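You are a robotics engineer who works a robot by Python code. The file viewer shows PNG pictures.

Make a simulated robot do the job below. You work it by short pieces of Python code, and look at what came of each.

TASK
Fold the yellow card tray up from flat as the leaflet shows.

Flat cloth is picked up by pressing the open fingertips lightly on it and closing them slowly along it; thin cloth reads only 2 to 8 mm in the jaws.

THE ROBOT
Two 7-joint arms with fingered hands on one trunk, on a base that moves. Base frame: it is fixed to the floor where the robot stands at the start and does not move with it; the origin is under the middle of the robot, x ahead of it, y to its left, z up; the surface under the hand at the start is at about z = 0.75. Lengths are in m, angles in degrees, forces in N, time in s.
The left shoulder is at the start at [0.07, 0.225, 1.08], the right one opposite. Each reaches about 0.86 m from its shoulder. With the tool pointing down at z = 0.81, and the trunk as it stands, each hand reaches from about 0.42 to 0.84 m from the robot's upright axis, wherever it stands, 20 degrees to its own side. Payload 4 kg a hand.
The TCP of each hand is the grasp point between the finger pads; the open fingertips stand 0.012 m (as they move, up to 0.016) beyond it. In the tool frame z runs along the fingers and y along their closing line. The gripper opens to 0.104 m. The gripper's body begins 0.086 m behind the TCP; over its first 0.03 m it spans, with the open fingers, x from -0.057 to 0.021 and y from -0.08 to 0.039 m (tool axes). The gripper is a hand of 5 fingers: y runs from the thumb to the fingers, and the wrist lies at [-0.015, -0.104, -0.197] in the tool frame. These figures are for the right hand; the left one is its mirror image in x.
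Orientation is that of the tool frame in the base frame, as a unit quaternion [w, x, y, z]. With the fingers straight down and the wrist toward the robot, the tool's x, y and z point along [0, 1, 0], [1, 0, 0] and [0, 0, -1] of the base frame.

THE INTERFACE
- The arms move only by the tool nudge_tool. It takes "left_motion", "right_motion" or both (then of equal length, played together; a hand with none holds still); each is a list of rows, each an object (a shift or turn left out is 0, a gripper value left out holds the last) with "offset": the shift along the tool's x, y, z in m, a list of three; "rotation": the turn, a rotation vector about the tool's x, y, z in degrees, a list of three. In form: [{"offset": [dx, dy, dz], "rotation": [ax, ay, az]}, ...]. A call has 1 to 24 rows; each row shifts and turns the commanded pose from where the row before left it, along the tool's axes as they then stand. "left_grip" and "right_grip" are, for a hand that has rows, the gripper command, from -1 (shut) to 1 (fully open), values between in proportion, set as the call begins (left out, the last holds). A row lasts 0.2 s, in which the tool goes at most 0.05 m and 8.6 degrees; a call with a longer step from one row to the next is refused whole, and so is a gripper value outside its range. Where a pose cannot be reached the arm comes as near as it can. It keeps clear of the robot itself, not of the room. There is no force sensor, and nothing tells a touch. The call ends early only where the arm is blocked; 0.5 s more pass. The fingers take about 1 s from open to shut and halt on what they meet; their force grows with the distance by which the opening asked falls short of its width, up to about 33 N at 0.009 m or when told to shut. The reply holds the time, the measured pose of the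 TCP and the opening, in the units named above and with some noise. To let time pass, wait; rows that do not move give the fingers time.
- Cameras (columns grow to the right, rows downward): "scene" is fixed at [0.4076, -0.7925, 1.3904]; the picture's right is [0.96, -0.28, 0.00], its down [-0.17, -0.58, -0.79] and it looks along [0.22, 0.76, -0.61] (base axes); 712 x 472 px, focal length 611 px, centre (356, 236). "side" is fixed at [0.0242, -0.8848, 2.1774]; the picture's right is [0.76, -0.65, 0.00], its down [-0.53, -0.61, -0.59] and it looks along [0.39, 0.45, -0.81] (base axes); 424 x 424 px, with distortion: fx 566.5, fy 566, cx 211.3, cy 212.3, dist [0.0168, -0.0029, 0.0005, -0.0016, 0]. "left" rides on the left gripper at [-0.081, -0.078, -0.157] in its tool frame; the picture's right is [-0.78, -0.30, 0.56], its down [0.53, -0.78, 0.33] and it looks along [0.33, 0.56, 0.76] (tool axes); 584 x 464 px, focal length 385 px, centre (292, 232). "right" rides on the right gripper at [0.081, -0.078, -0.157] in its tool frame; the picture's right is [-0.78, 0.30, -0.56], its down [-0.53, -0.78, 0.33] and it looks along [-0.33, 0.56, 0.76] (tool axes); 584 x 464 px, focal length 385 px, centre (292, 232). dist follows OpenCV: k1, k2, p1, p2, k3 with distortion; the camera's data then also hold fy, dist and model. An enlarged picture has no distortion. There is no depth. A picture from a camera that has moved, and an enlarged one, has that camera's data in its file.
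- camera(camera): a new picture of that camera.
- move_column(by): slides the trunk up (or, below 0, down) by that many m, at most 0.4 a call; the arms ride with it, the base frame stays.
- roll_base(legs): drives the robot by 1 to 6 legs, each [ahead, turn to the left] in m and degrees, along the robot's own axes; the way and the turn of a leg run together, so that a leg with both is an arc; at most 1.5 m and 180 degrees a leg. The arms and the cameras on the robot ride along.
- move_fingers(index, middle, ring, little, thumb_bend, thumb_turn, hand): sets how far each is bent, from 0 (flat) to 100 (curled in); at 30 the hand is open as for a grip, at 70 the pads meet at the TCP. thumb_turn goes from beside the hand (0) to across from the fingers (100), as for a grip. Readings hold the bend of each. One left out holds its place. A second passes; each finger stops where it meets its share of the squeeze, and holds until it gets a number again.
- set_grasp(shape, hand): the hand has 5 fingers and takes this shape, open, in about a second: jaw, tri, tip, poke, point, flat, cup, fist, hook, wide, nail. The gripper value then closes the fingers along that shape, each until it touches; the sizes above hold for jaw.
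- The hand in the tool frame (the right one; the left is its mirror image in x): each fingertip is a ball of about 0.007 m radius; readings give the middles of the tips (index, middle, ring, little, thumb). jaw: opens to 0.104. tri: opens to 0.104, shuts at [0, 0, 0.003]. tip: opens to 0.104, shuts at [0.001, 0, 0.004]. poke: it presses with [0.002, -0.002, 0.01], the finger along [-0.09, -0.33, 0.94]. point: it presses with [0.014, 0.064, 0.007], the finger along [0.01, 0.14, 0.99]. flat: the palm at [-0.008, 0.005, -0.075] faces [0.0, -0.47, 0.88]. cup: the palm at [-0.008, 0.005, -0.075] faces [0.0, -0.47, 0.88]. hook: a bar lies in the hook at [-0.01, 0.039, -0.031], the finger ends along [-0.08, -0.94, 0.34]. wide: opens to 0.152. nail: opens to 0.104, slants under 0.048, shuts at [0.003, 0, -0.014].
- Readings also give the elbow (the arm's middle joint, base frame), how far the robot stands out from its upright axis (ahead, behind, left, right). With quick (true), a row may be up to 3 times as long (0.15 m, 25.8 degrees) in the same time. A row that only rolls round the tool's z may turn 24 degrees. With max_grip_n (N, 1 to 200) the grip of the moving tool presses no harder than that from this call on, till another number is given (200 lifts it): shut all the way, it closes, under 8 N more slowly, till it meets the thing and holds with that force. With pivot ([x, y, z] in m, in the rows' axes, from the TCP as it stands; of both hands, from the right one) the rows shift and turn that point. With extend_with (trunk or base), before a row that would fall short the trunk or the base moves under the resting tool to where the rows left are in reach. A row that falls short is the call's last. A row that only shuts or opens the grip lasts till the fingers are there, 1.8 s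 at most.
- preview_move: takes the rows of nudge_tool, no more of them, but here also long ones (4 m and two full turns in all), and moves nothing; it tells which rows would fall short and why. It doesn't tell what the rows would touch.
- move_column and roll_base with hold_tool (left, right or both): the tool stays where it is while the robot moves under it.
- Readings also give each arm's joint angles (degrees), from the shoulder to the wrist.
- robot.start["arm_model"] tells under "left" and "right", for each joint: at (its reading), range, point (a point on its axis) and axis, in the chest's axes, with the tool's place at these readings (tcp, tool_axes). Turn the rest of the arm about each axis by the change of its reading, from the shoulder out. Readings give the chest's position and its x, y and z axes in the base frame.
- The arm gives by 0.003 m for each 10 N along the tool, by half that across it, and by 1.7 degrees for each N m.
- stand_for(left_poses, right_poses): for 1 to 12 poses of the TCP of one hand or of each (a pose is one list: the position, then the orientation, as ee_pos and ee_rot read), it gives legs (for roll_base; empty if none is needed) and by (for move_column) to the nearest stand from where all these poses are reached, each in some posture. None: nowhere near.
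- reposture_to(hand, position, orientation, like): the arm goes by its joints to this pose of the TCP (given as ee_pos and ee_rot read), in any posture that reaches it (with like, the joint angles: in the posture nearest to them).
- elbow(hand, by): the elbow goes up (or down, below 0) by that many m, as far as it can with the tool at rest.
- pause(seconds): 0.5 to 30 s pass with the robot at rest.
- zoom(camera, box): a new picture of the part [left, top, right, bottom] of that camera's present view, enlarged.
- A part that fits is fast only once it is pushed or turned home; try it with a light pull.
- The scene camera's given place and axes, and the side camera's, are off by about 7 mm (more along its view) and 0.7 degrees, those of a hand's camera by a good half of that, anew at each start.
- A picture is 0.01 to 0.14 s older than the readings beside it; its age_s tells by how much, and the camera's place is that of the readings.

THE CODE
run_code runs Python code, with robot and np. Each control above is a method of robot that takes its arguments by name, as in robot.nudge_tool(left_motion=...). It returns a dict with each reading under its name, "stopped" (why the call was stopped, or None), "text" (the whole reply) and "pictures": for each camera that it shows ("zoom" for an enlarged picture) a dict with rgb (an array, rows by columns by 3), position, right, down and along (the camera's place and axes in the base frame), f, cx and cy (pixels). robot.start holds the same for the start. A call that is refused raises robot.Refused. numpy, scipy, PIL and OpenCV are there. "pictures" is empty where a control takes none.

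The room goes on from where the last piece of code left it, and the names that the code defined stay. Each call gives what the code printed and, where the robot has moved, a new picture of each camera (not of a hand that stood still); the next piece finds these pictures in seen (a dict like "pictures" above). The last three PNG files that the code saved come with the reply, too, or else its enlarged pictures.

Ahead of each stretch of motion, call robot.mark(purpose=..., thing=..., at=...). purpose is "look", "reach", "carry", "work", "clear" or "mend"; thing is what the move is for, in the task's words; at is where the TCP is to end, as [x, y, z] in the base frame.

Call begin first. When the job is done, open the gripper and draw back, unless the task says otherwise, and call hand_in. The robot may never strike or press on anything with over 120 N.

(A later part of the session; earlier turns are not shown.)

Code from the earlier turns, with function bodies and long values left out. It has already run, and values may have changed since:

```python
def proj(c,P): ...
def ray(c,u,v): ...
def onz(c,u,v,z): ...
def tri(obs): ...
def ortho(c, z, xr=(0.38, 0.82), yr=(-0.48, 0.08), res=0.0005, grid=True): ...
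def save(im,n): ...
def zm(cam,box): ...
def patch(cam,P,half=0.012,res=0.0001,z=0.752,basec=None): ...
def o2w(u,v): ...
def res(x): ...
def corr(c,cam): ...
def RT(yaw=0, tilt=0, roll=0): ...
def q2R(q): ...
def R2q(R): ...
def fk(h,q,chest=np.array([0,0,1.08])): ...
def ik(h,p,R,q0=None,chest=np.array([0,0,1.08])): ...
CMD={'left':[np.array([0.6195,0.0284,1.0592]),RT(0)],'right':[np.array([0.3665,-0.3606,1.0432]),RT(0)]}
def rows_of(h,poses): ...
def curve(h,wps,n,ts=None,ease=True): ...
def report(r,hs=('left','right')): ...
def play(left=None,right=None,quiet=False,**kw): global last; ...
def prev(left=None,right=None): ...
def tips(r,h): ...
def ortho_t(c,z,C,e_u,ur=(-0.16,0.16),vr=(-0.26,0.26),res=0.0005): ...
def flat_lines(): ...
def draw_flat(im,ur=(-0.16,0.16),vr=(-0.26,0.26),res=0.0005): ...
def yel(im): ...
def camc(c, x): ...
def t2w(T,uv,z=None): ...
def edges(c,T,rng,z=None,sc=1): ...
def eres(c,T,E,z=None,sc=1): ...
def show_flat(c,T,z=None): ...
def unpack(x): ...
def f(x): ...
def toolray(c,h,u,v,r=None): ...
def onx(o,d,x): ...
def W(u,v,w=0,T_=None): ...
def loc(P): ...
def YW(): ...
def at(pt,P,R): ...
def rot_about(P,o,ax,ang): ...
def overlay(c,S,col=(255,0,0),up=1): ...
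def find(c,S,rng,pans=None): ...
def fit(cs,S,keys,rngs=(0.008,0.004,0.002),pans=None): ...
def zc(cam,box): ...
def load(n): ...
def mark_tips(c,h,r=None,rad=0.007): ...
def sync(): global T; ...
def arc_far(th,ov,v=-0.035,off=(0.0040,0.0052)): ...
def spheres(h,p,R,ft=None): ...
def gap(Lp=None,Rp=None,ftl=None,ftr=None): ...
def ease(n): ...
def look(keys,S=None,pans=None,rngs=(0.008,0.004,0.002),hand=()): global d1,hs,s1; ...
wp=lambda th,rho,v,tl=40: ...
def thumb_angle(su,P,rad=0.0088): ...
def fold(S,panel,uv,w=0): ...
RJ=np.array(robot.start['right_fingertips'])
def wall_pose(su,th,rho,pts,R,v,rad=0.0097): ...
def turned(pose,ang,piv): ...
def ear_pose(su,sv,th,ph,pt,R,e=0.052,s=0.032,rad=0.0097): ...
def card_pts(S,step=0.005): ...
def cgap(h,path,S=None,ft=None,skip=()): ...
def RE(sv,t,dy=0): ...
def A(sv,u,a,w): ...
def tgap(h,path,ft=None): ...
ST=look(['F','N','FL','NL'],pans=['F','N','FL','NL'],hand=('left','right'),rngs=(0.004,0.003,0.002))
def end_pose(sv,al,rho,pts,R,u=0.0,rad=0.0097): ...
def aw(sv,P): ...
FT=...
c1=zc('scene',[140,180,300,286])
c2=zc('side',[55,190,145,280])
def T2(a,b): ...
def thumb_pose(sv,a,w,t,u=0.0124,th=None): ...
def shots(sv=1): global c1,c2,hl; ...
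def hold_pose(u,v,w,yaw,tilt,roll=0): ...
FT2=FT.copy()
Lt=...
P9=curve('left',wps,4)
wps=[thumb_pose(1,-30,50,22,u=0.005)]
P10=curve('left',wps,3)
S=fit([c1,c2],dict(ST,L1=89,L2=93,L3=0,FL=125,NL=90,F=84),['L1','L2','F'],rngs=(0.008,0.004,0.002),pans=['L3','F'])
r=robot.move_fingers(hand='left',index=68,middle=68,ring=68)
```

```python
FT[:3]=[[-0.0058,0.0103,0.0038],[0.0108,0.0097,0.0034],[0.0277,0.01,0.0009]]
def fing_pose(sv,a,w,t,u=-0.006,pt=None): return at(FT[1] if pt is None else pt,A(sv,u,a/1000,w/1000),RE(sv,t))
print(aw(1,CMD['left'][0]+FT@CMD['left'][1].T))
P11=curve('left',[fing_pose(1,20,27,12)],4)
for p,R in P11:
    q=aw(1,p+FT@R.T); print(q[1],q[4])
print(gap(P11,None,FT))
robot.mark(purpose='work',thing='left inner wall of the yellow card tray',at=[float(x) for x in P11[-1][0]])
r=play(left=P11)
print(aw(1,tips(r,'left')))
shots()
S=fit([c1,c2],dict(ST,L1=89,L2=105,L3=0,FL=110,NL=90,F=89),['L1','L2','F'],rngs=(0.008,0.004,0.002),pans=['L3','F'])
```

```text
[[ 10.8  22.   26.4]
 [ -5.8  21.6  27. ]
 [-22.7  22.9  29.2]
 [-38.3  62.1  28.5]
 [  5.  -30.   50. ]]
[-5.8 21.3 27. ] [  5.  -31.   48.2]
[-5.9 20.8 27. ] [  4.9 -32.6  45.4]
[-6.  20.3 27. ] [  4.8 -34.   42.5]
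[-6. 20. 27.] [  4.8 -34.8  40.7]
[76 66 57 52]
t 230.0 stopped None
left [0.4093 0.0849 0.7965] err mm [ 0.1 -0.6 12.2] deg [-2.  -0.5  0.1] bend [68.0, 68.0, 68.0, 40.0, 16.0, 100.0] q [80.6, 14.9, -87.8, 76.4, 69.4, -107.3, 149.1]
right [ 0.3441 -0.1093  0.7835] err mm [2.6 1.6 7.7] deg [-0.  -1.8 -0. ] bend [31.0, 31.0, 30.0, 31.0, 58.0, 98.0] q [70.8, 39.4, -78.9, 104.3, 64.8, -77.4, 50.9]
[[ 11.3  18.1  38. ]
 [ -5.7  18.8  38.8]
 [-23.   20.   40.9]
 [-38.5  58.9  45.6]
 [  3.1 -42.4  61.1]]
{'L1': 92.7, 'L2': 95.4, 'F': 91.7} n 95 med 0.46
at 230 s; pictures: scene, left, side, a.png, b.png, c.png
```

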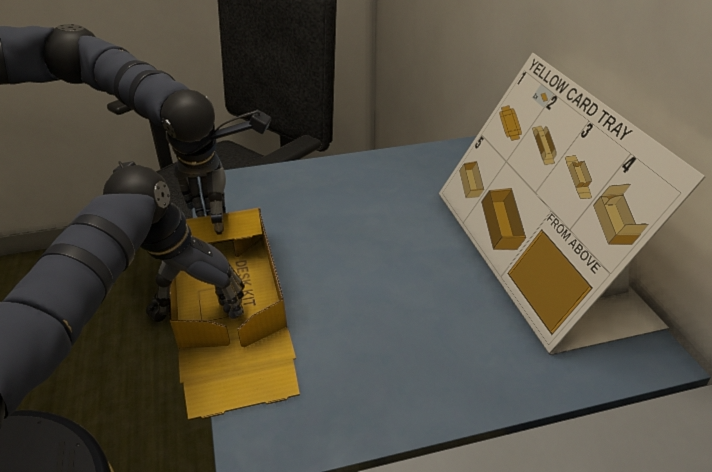

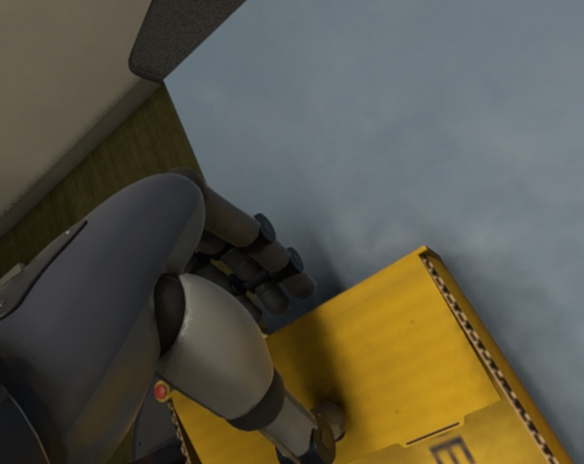

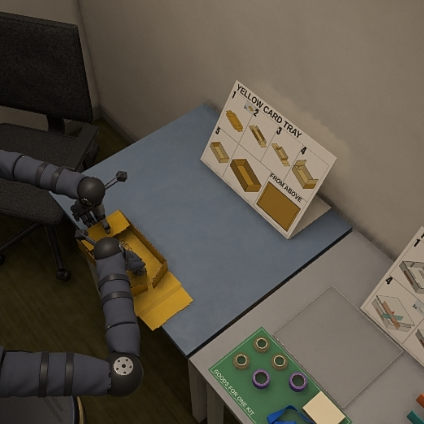

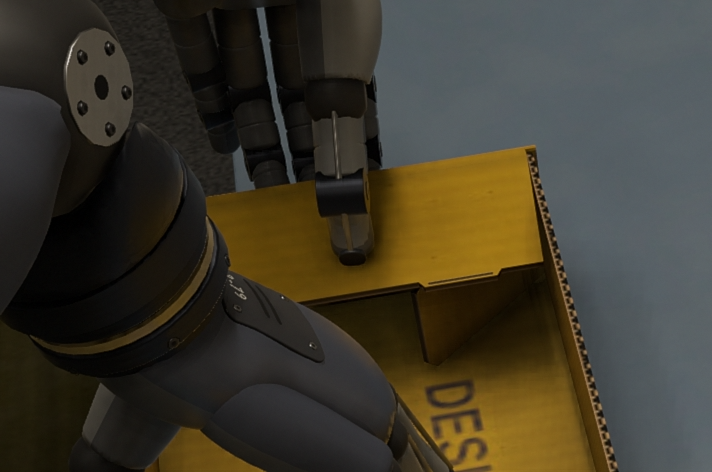

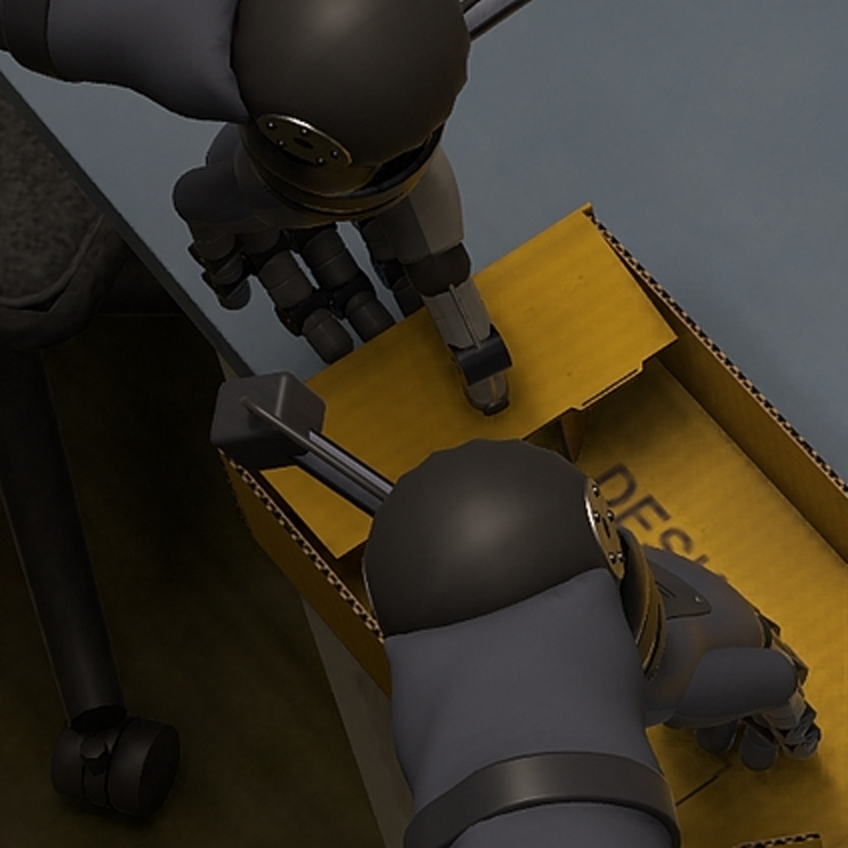

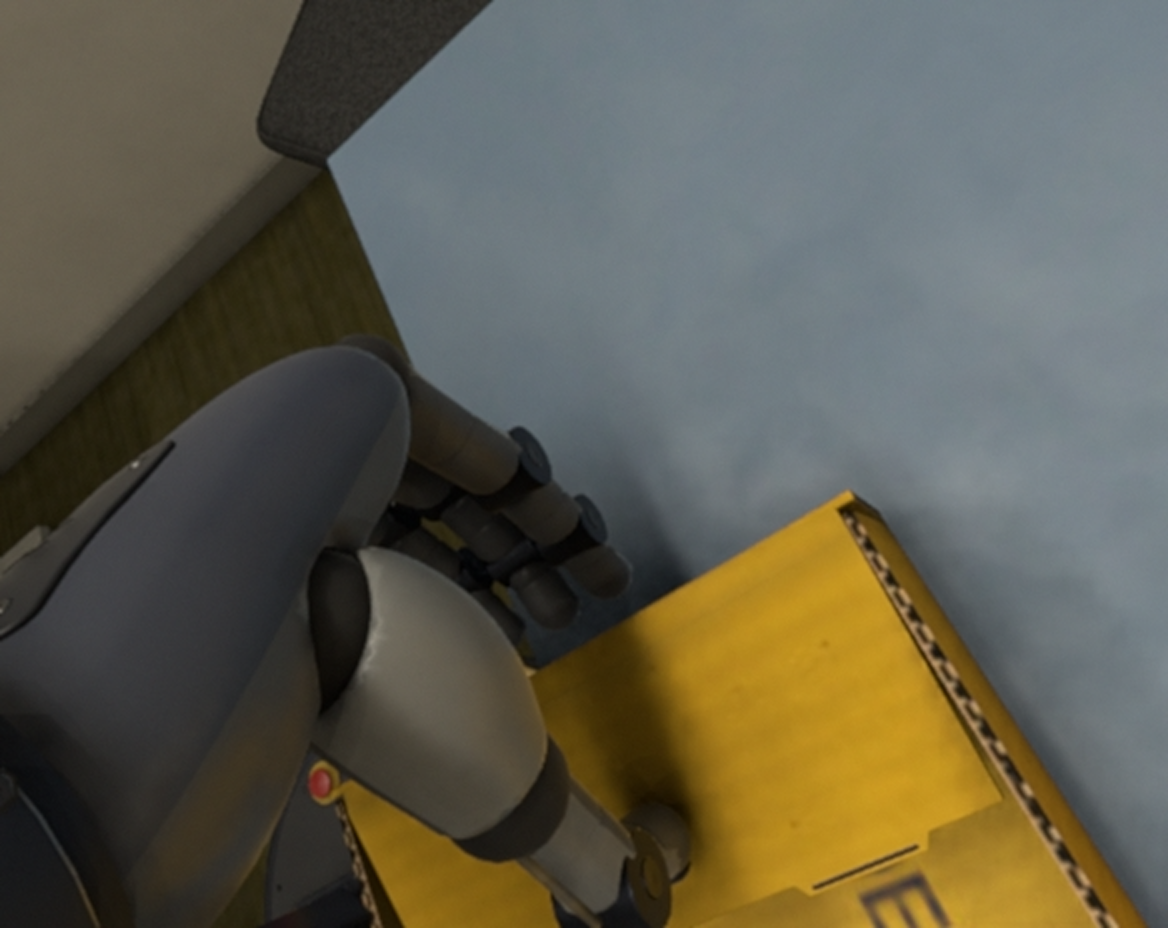

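```python
ST.update(S); ST.update(FL=138,NL=90,N=88,NR=78,FR=78)
RTH=np.array(RJ[4])
def thold(u,v,w,yaw,tilt,roll=0): return at(RTH,W(u/1000,v/1000,w/1000),RT(YW()+yaw,tilt,roll))
def tcp(u,v,w,yaw,tilt,roll=0): return (W(u/1000,v/1000,w/1000),RT(YW()+yaw,tilt,roll))
print(loc(CMD['right'][0]))
wps=[tcp(-60,-66,48,15,-21,6),tcp(-45,-66,78,15,-12,8),tcp(0,-63,82,14,2,9),tcp(34,-60,64,13,14,8),thold(-14,-72,22,12,19,6),thold(-14,-72,9,12,19,6)]
PR=curve('right',wps,13)
PR+=[thold(-14,-72,3.5,12,19,6),thold(-14,-72,0,12,19,6)]
for p,R in PR:
    q=loc(p+np.array(RJ)@R.T); print(q[0],q[1],q[2],q[3],q[4])
PL=curve('left',[fing_pose(1,20,31,15)],2)
print(cgap('right',PR,ST,RJ)); print(gap(PL,PR,FT,RJ)); prev(right=PR)
print(gap(Lt,[PR[-1]],FT2,RJ))
```

```text
[[-60.2 -68.1  23.8]]
[-10.8 -45.1  13.3] [ -6.5 -60.4  11.4] [  0.  -77.6  12.9] [  8.8 -91.5  29.7] [-113.9  -82.7   56.1]
[-10.2 -44.1  27.9] [ -6.  -59.4  25.8] [  0.5 -76.6  27.1] [  9.2 -90.8  43.8] [-113.7  -82.1   69.5]
[ -4.9 -43.9  45.8] [ -0.6 -59.2  43.5] [  5.7 -76.4  44.7] [ 13.3 -91.2  61.4] [-110.7  -82.2   80.8]
[  4.7 -43.8  61.2] [  9.  -59.   58.7] [ 15.1 -76.3  59.7] [ 21.6 -91.7  76.3] [-103.4  -82.2   88.3]
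[ 16.9 -43.9  68.3] [ 21.2 -59.1  65.7] [ 27.  -76.5  66.7] [ 32.1 -92.4  83.4] [-93.3 -81.3  86.7]
[ 33.7 -43.5  74.6] [ 37.9 -58.8  71.9] [ 43.3 -76.3  72.9] [ 46.8 -92.7  89.4] [-78.2 -79.3  83.6]
[ 50.9 -43.1  80.1] [ 55.1 -58.4  77.4] [ 60.1 -76.   78.3] [ 62.  -92.9  94.6] [-61.9 -77.   79.5]
[ 65.9 -42.9  83. ] [ 69.9 -58.1  80.3] [ 74.6 -75.9  81.3] [ 74.9 -93.1  97.5] [-47.2 -74.6  73. ]
[ 79.4 -42.6  80.6] [ 83.4 -57.9  78.1] [ 87.6 -75.7  79.2] [ 86.5 -93.   95.1] [-33.1 -72.1  61.8]
[ 88.4 -42.9  76.1] [ 92.3 -58.2  73.6] [ 96.2 -76.1  74.8] [ 93.7 -93.6  90.5] [-23.  -70.4  49.4]
[ 93.5 -45.3  68.4] [ 97.3 -60.8  66.3] [100.8 -78.7  67.8] [ 97.1 -96.   83.4] [-16.7 -71.2  35.6]
[ 95.  -47.3  58.3] [ 98.7 -62.7  56.4] [101.9 -80.8  58.2] [ 97.3 -97.9  73.8] [-14. -72.  21.]
[ 95.  -47.3  46.3] [ 98.7 -62.7  44.4] [101.9 -80.8  46.2] [ 97.3 -97.9  61.8] [-14. -72.   9.]
[ 95.  -47.3  40.8] [ 98.7 -62.7  38.9] [101.9 -80.8  40.7] [ 97.3 -97.9  56.3] [-14.  -72.    3.5]
[ 95.  -47.3  37.3] [ 98.7 -62.7  35.4] [101.9 -80.8  37.2] [ 97.3 -97.9  52.8] [-14. -72.   0.]
16N 25N 29N 30N 23N 17N 17F 15F 13F 14F 12F 8F 2F 1F -2F
[53 58 65 71 75 75 73 72 71 75 81 89 93 95 97]
every row is in reach
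right fingertips at the last pose, as now bent (base frame): [[0.497, -0.091, 0.789], [0.501, -0.107, 0.788], [0.504, -0.124, 0.789], [0.5, -0.142, 0.805], [0.413, -0.107, 0.76]]
[153 120  54  25]
at 230 s; pictures: scene, side
```

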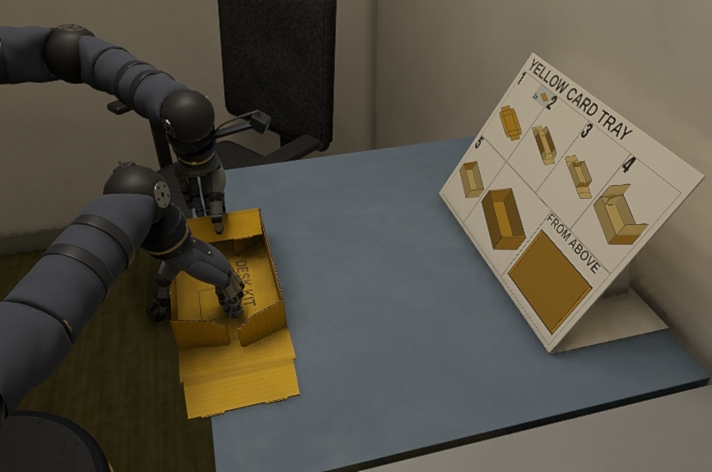

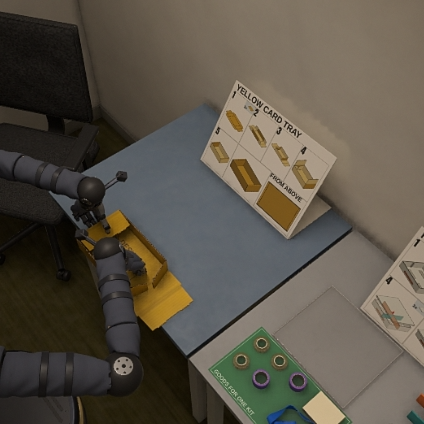

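```python
PL=curve('left',[fing_pose(1,20,30,14)],2)
PRR=[tuple(CMD['right'])]+PR
robot.mark(purpose='mend',thing='far long wall of the yellow card tray',at=[float(x) for x in PR[-1][0]])
r=play(left=PL,right=PRR,right_grip=1)
print(loc(tips(r,'right'))); print(aw(1,tips(r,'left')))
S=look(['x','y','yaw','F','N','L1','L2'],S=ST,pans=['B','R3','F','N','L3'])
shots()
```

```text
t 233.6 stopped None
left [0.4108 0.0826 0.7949] err mm [ 1.6 -3.1  7.3] deg [-1.5 -0.2  0.1] bend [68.0, 68.0, 68.0, 40.0, 17.0, 100.0] q [80.2, 15.8, -87.1, 77.2, 69.7, -106.6, 149.0]
right [ 0.4432 -0.1041  0.7809] err mm [0.6 3.1 8. ] deg [-0.1  0.6  0.3] bend [30.0, 30.0, 30.0, 30.0, 11.0, 98.0] q [57.8, 42.6, -76.3, 107.0, 17.5, -54.4, 71.0]
[[ 96.  -44.   45.2]
 [100.  -60.1  42.8]
 [103.6 -76.6  44.3]
 [ 98.5 -95.5  60.7]
 [-14.2 -69.8   9.2]]
[[ 12.8  15.7  36.2]
 [ -4.2  16.3  37.1]
 [-21.5  17.6  39.3]
 [-37.   56.7  43. ]
 [  4.7 -44.2  60.9]]
{'x': 0.4033, 'y': -0.0436, 'yaw': -0.9, 'F': 93.5, 'N': 89.8, 'L1': 90.3, 'L2': 100.4} n 142 med 0.15
at 234 s; pictures: scene, right, side, a.png, b.png, c.png
```

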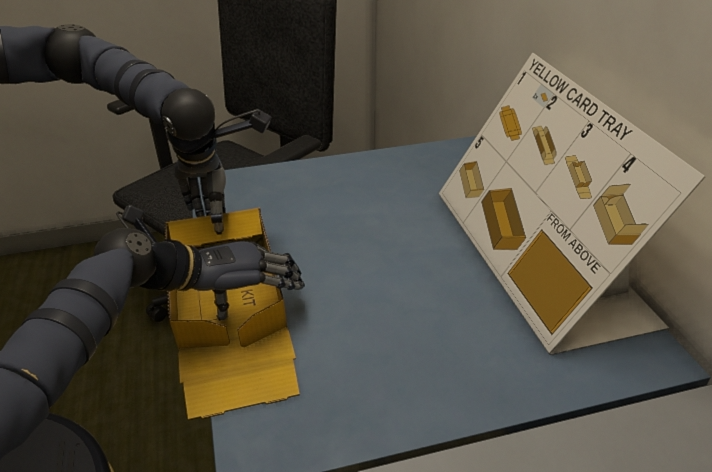

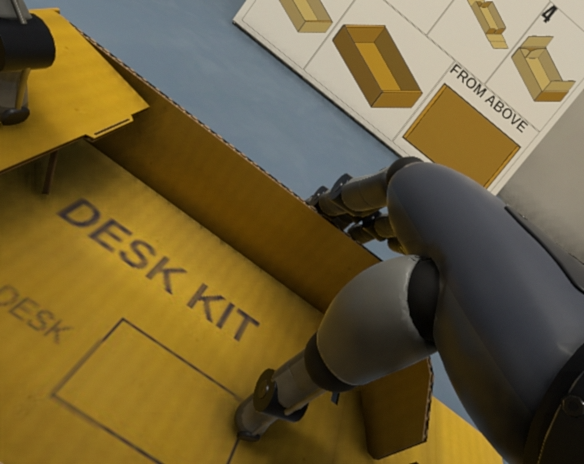

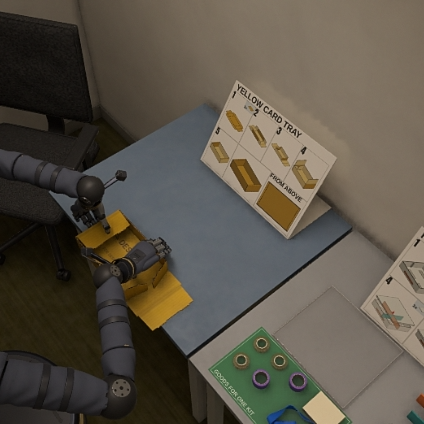

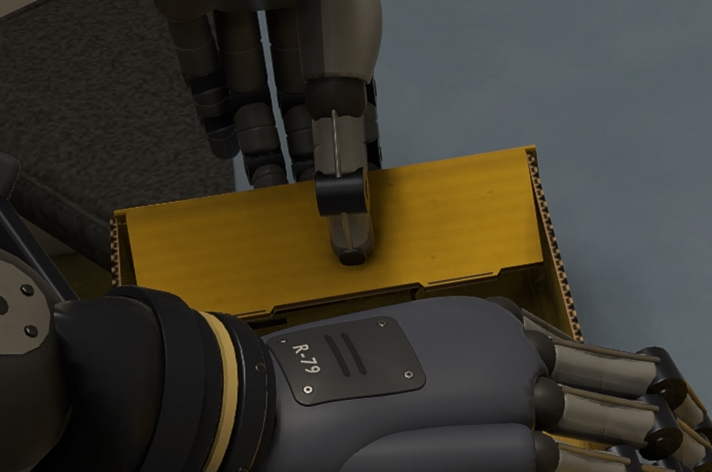

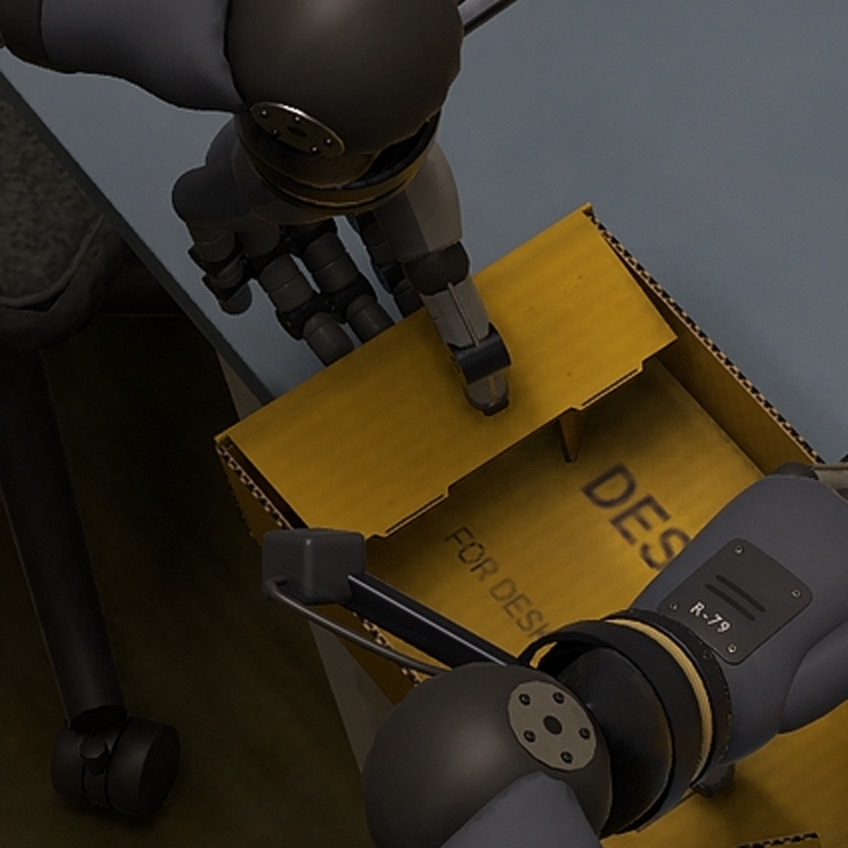

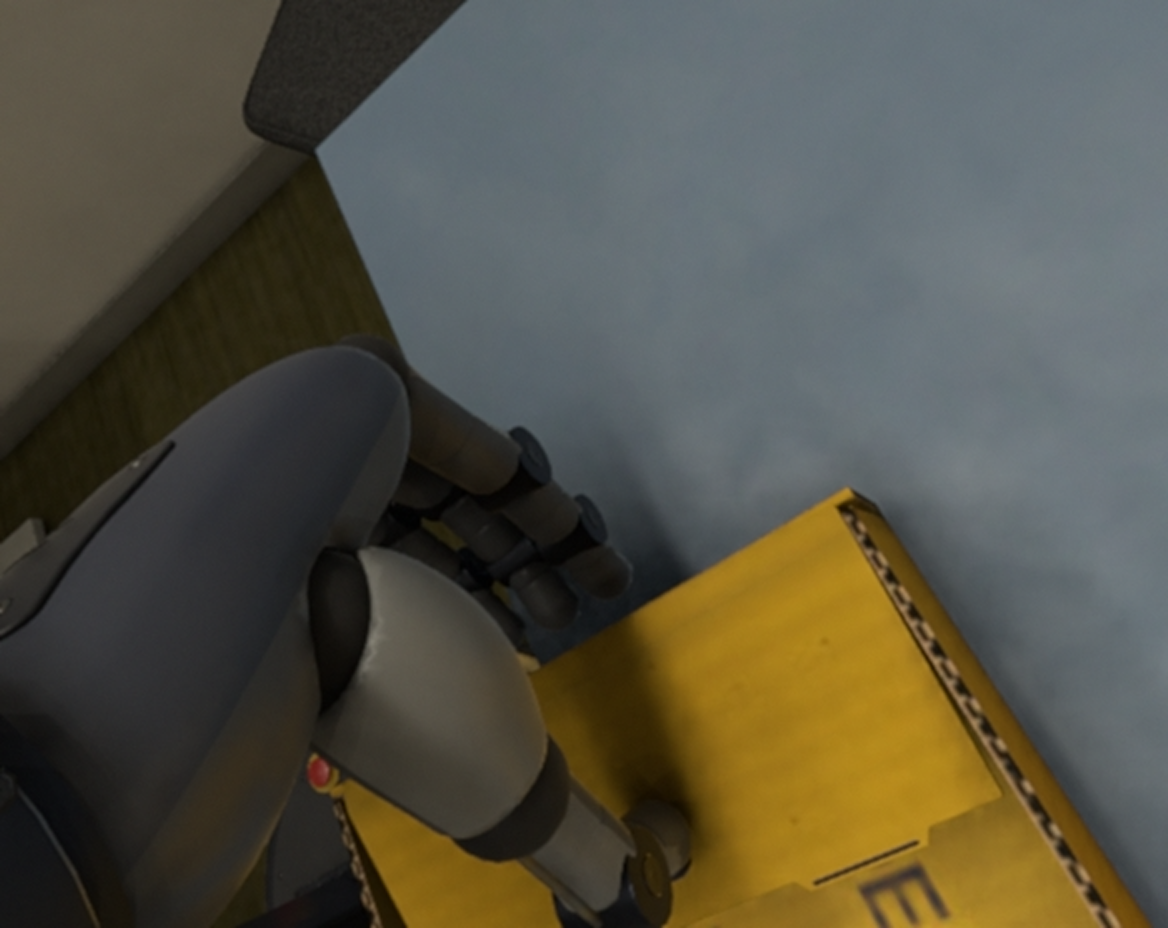

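```python
ST.update(S); sync()
P12=curve('left',[fing_pose(1,16,35,29)],3)
for p,R in P12:
    q=aw(1,p+FT@R.T); print(q[1],q[4])
robot.mark(purpose='mend',thing='far left ear of the yellow card tray',at=[float(x) for x in P12[-1][0]])
r=play(left=P12)
print(aw(1,tips(r,'left')))
S=look(['x','y','yaw','F','N','L1','L2'],S=dict(ST,L2=88,F=88,N=86),pans=['B','R3','F','N','L3'])
shots(); save(hs['right']['rgb'],'a.png')
```

```text
[-6.7 18.9 31.4] [  4.2 -34.1  51. ]
[-6.3 17.2 33.5] [  4.5 -33.3  58.9]
[-6. 16. 35.] [  4.8 -32.4  64.1]
t 235.1 stopped None
left [0.4116 0.0832 0.7954] err mm [ 1.4 -0.3  0.7] deg [-0.4 -0.3  0.3] bend [68.0, 68.0, 68.0, 40.0, 38.0, 100.0] q [76.6, 23.3, -80.7, 82.3, 72.9, -98.4, 146.3]
right [ 0.4456 -0.1051  0.7784] err mm [3.  2.1 5.5] deg [-0.   0.2  0.2] bend [29.0, 30.0, 30.0, 30.0, 1.0, 97.0] q [57.7, 42.6, -76.3, 106.9, 17.2, -54.2, 71.1]
[[ 12.6  14.4  35.1]
 [ -4.4  15.3  35.8]
 [-21.7  17.   37.6]
 [-37.2  55.7  31.8]
 [  3.8 -34.7  70.5]]
{'x': 0.403, 'y': -0.0435, 'yaw': -0.9, 'F': 87.7, 'N': 85.0, 'L1': 88.9, 'L2': 84.9} n 143 med 0.14
at 235 s; pictures: scene, left, side, b.png, c.png, a.png
```

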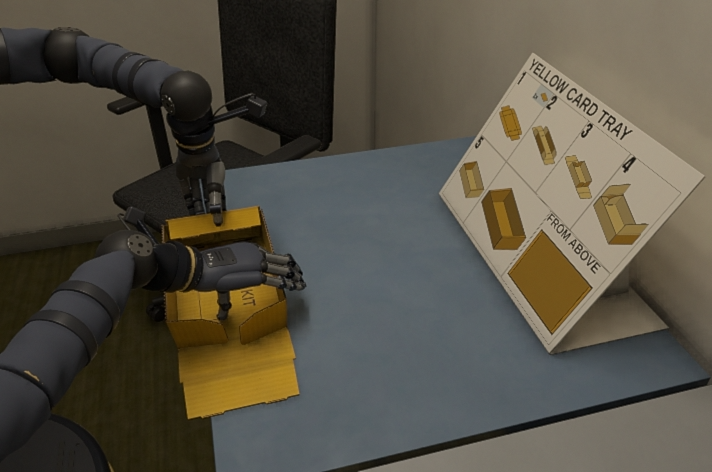

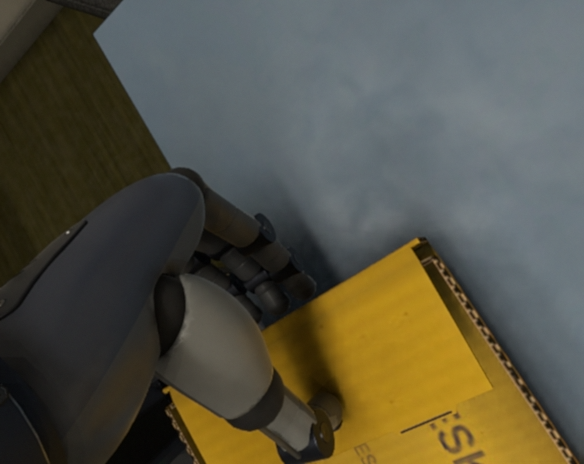

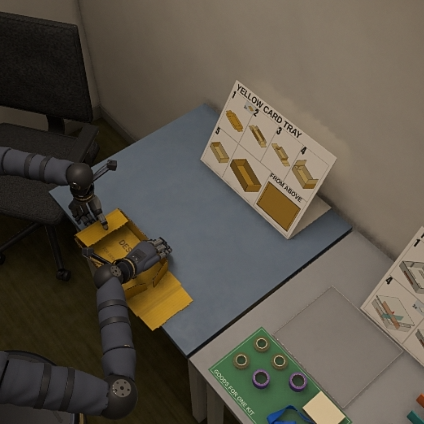

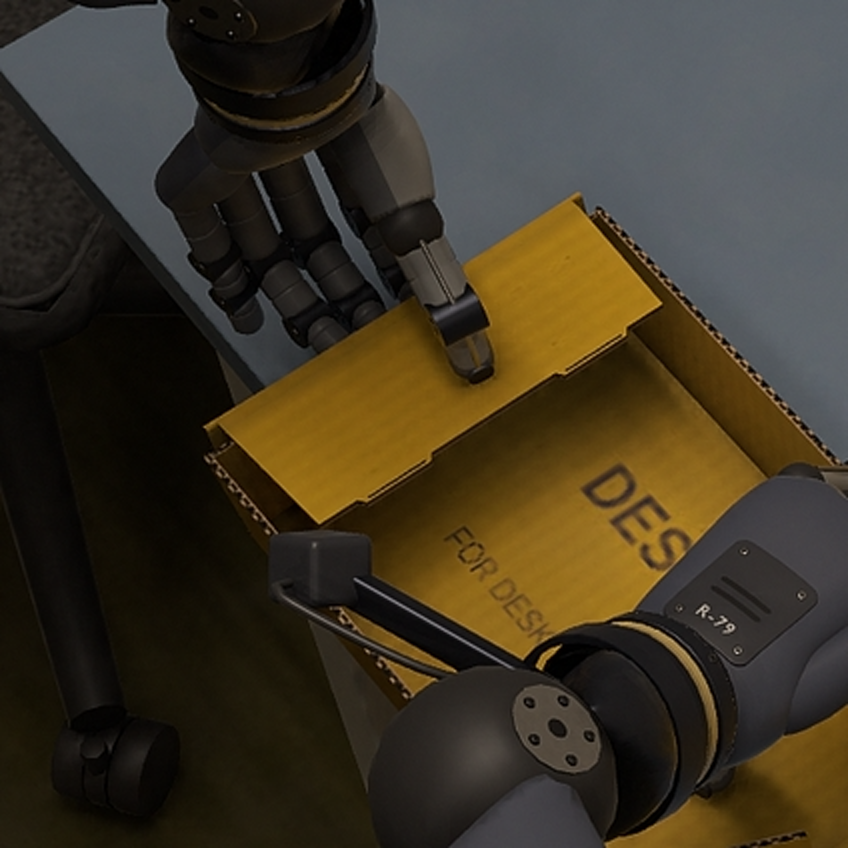

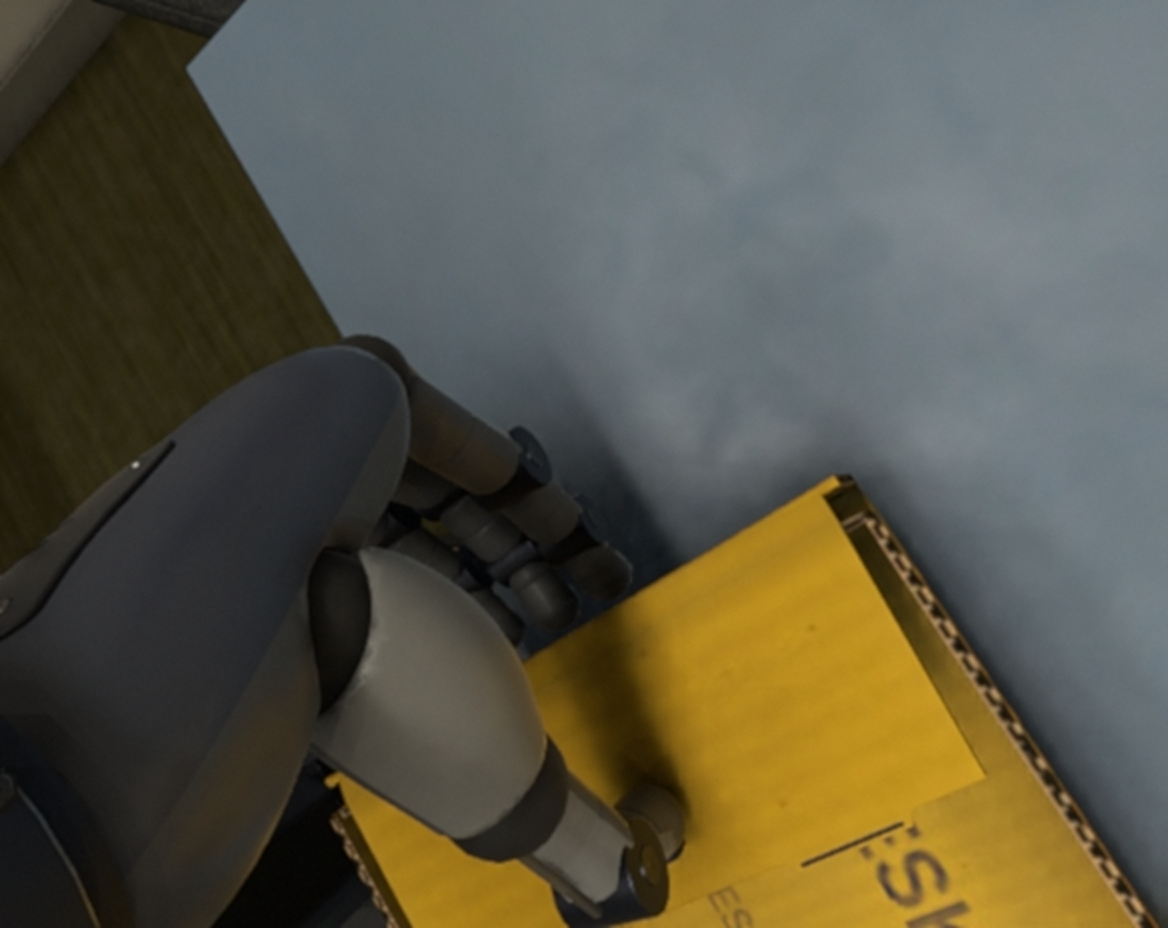

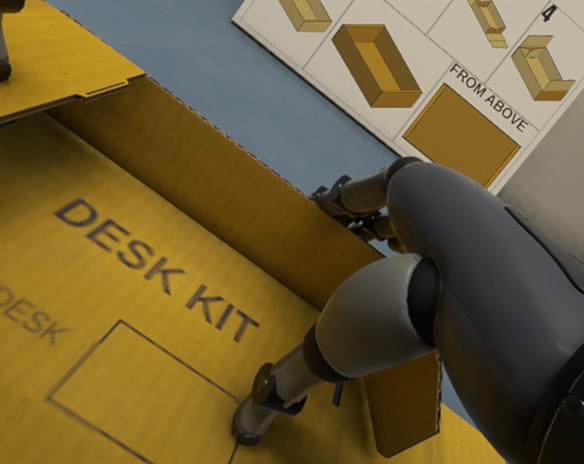

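```python
ST.update(S); ST.update(FL=90)
P13=curve('left',[fing_pose(1,13.5,38,14),fing_pose(1,12.5,40,-2)],6)
for p,R in P13:
    q=aw(1,p+FT@R.T); print(q[1],q[4])
print(gap(P13,None,FT)); prev(left=P13)
robot.mark(purpose='work',thing='left inner wall of the yellow card tray',at=[float(x) for x in P13[-1][0]])
r=play(left=P13)
print(aw(1,tips(r,'left')))
S=look(['x','y','yaw','F','N','L3'],S=dict(ST,L1=89,L2=92,L3=30,F=90,N=90),pans=['B','R3','F','N','L3'])
shots(); save(hs['right']['rgb'],'a.png')
```

```text
[-6.  15.3 35.8] [  4.8 -34.9  61.9]
[-6.  14.3 36.9] [  4.8 -38.1  58.2]
[-6.  13.5 38.1] [  4.8 -41.   53.2]
[-6.  12.9 39. ] [  4.8 -42.9  47.8]
[-6.  12.6 39.7] [  4.8 -43.8  43.1]
[-6.  12.5 40. ] [  4.8 -44.   40. ]
[122 108  92  75  63  55]
every row is in reach
left fingertips at the last pose, as now bent (base frame): [[0.417, 0.086, 0.791], [0.4, 0.087, 0.791], [0.383, 0.088, 0.795], [0.368, 0.124, 0.81], [0.408, 0.026, 0.795]]
t 236.8 stopped None
left [0.4105 0.0763 0.7945] err mm [ 0.4 -0.7 -0.6] deg [-0.4 -0.3 -0.1] bend [68.0, 68.0, 68.0, 40.0, 38.0, 100.0] q [86.9, 3.3, -103.4, 66.7, 74.2, -110.4, 151.0]
right [ 0.4456 -0.1049  0.7786] err mm [3.  2.3 5.7] deg [ 0.3  0.  -0. ] bend [30.0, 30.0, 30.0, 30.0, 15.0, 97.0] q [57.0, 42.4, -76.3, 106.5, 15.9, -53.6, 71.7]
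[[ 11.7  11.   38.3]
 [ -5.3  11.4  39.3]
 [-22.6  12.   41.7]
 [-38.   48.3  56.8]
 [  3.7 -47.9  43.3]]
{'x': 0.4029, 'y': -0.0436, 'yaw': -0.9, 'F': 88.9, 'N': 88.6, 'L3': 28.7} n 113 med 0.13
at 237 s; pictures: scene, left, side, b.png, c.png, a.png
```

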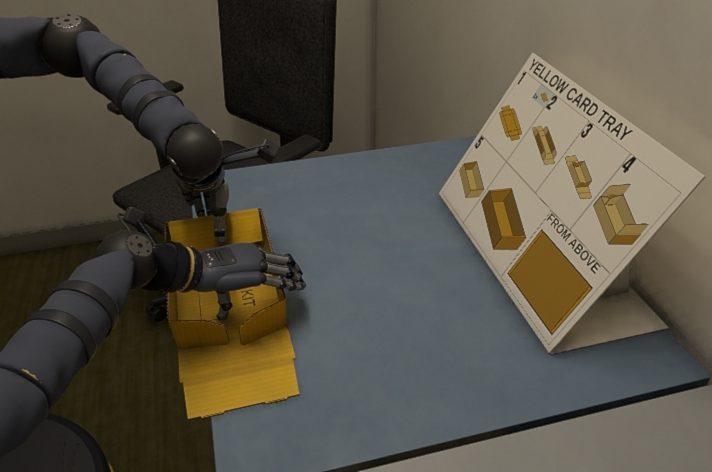

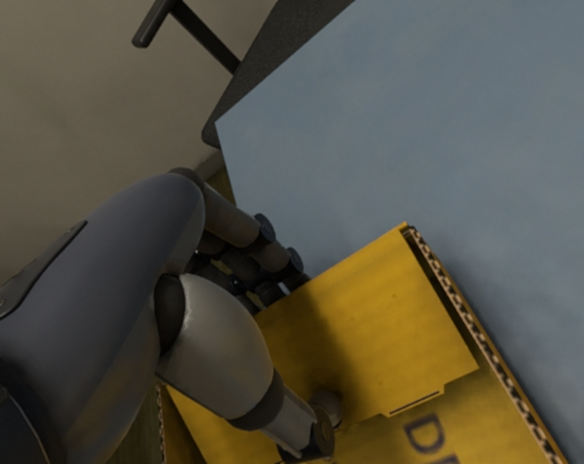

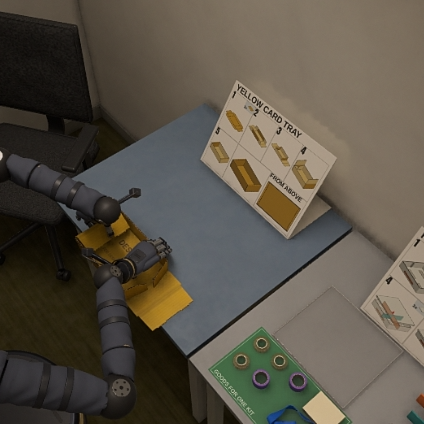

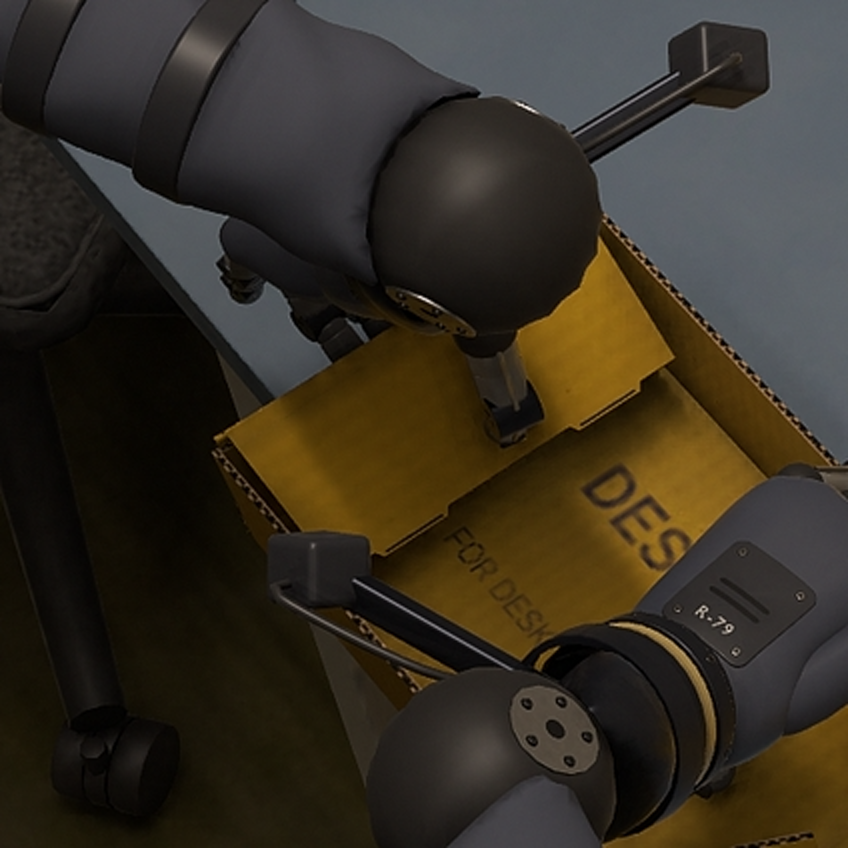

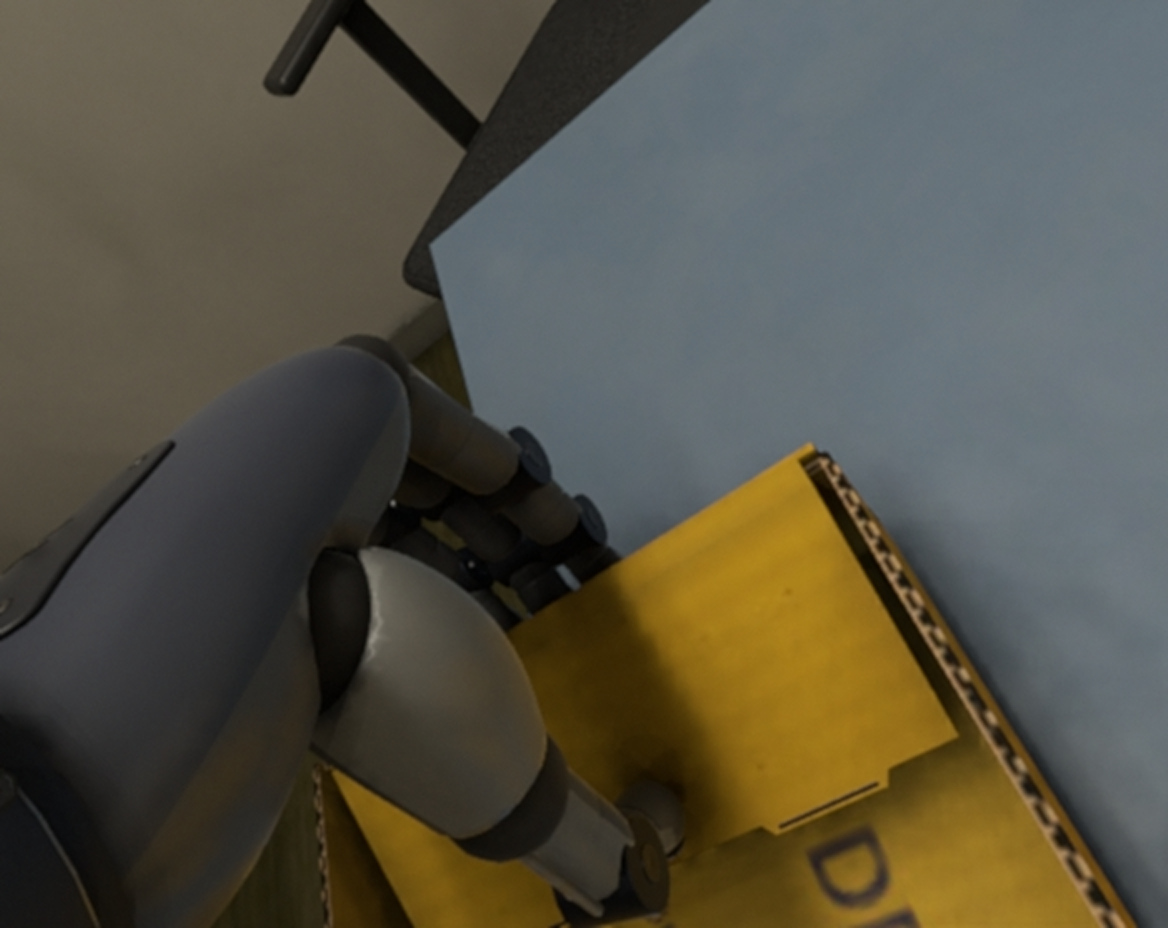

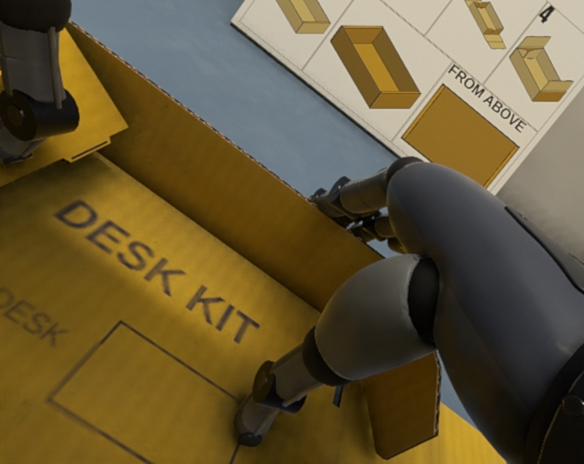

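```python
ST.update(S)
P14=curve('left',[fing_pose(1,12.5,30,-4)],3)
robot.mark(purpose='work',thing='left inner wall and tabs of the yellow card tray',at=[float(x) for x in P14[-1][0]])
r=play(left=P14)
print(aw(1,tips(r,'left')))
r=robot.move_fingers(hand='left',thumb_bend=66); last=r
report(r); print(aw(1,tips(r,'left')))
S=look(['x','y','yaw','F','N'],S=dict(ST,L1=89,L2=92,L3=85,F=90,N=90),pans=['B','R3','F','N'])
shots(); save(hs['right']['rgb'],'a.png')
```

```text
t 237.9 stopped None
left [0.4098 0.0774 0.7857] err mm [-0.3  0.5  1. ] deg [-0.6 -0.2 -0. ] bend [68.0, 68.0, 68.0, 40.0, 38.0, 100.0] q [85.9, 1.8, -104.5, 64.8, 73.3, -110.8, 150.9]
right [ 0.4458 -0.1052  0.7778] err mm [3.2 2.  4.9] deg [0.2 0.1 0.1] bend [32.0, 30.0, 30.0, 30.0, 18.0, 97.0] q [57.0, 42.4, -76.4, 106.6, 16.1, -53.7, 71.6]
[[ 10.9  12.2  29.8]
 [ -6.1  12.5  30.8]
 [-23.4  13.1  33.3]
 [-38.8  48.8  49.5]
 [  3.1 -46.8  32.9]]
t 238.7 stopped None
left [0.41   0.0744 0.7845] err mm [-0.1 -2.5 -0.2] deg [-0.4 -0.1 -0.2] bend [68.0, 68.0, 68.0, 40.0, 41.0, 100.0] q [85.8, 1.6, -104.6, 64.7, 73.3, -110.8, 150.8]
right [ 0.4458 -0.1055  0.7778] err mm [3.2 1.7 4.9] deg [0.2 0.2 0.1] bend [30.0, 30.0, 30.0, 30.0, 19.0, 97.0] q [57.1, 42.4, -76.4, 106.5, 16.3, -53.7, 71.5]
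[[ 11.2   9.2  28.6]
 [ -5.8   9.6  29.7]
 [-23.1  10.2  32.2]
 [-38.4  45.9  48.5]
 [  5.3 -43.1  29.4]]
{'x': 0.4034, 'y': -0.0435, 'yaw': -1.0, 'F': 89.4, 'N': 88.0} n 94 med 0.1
at 239 s; pictures: scene, left, side, b.png, c.png, a.png
```

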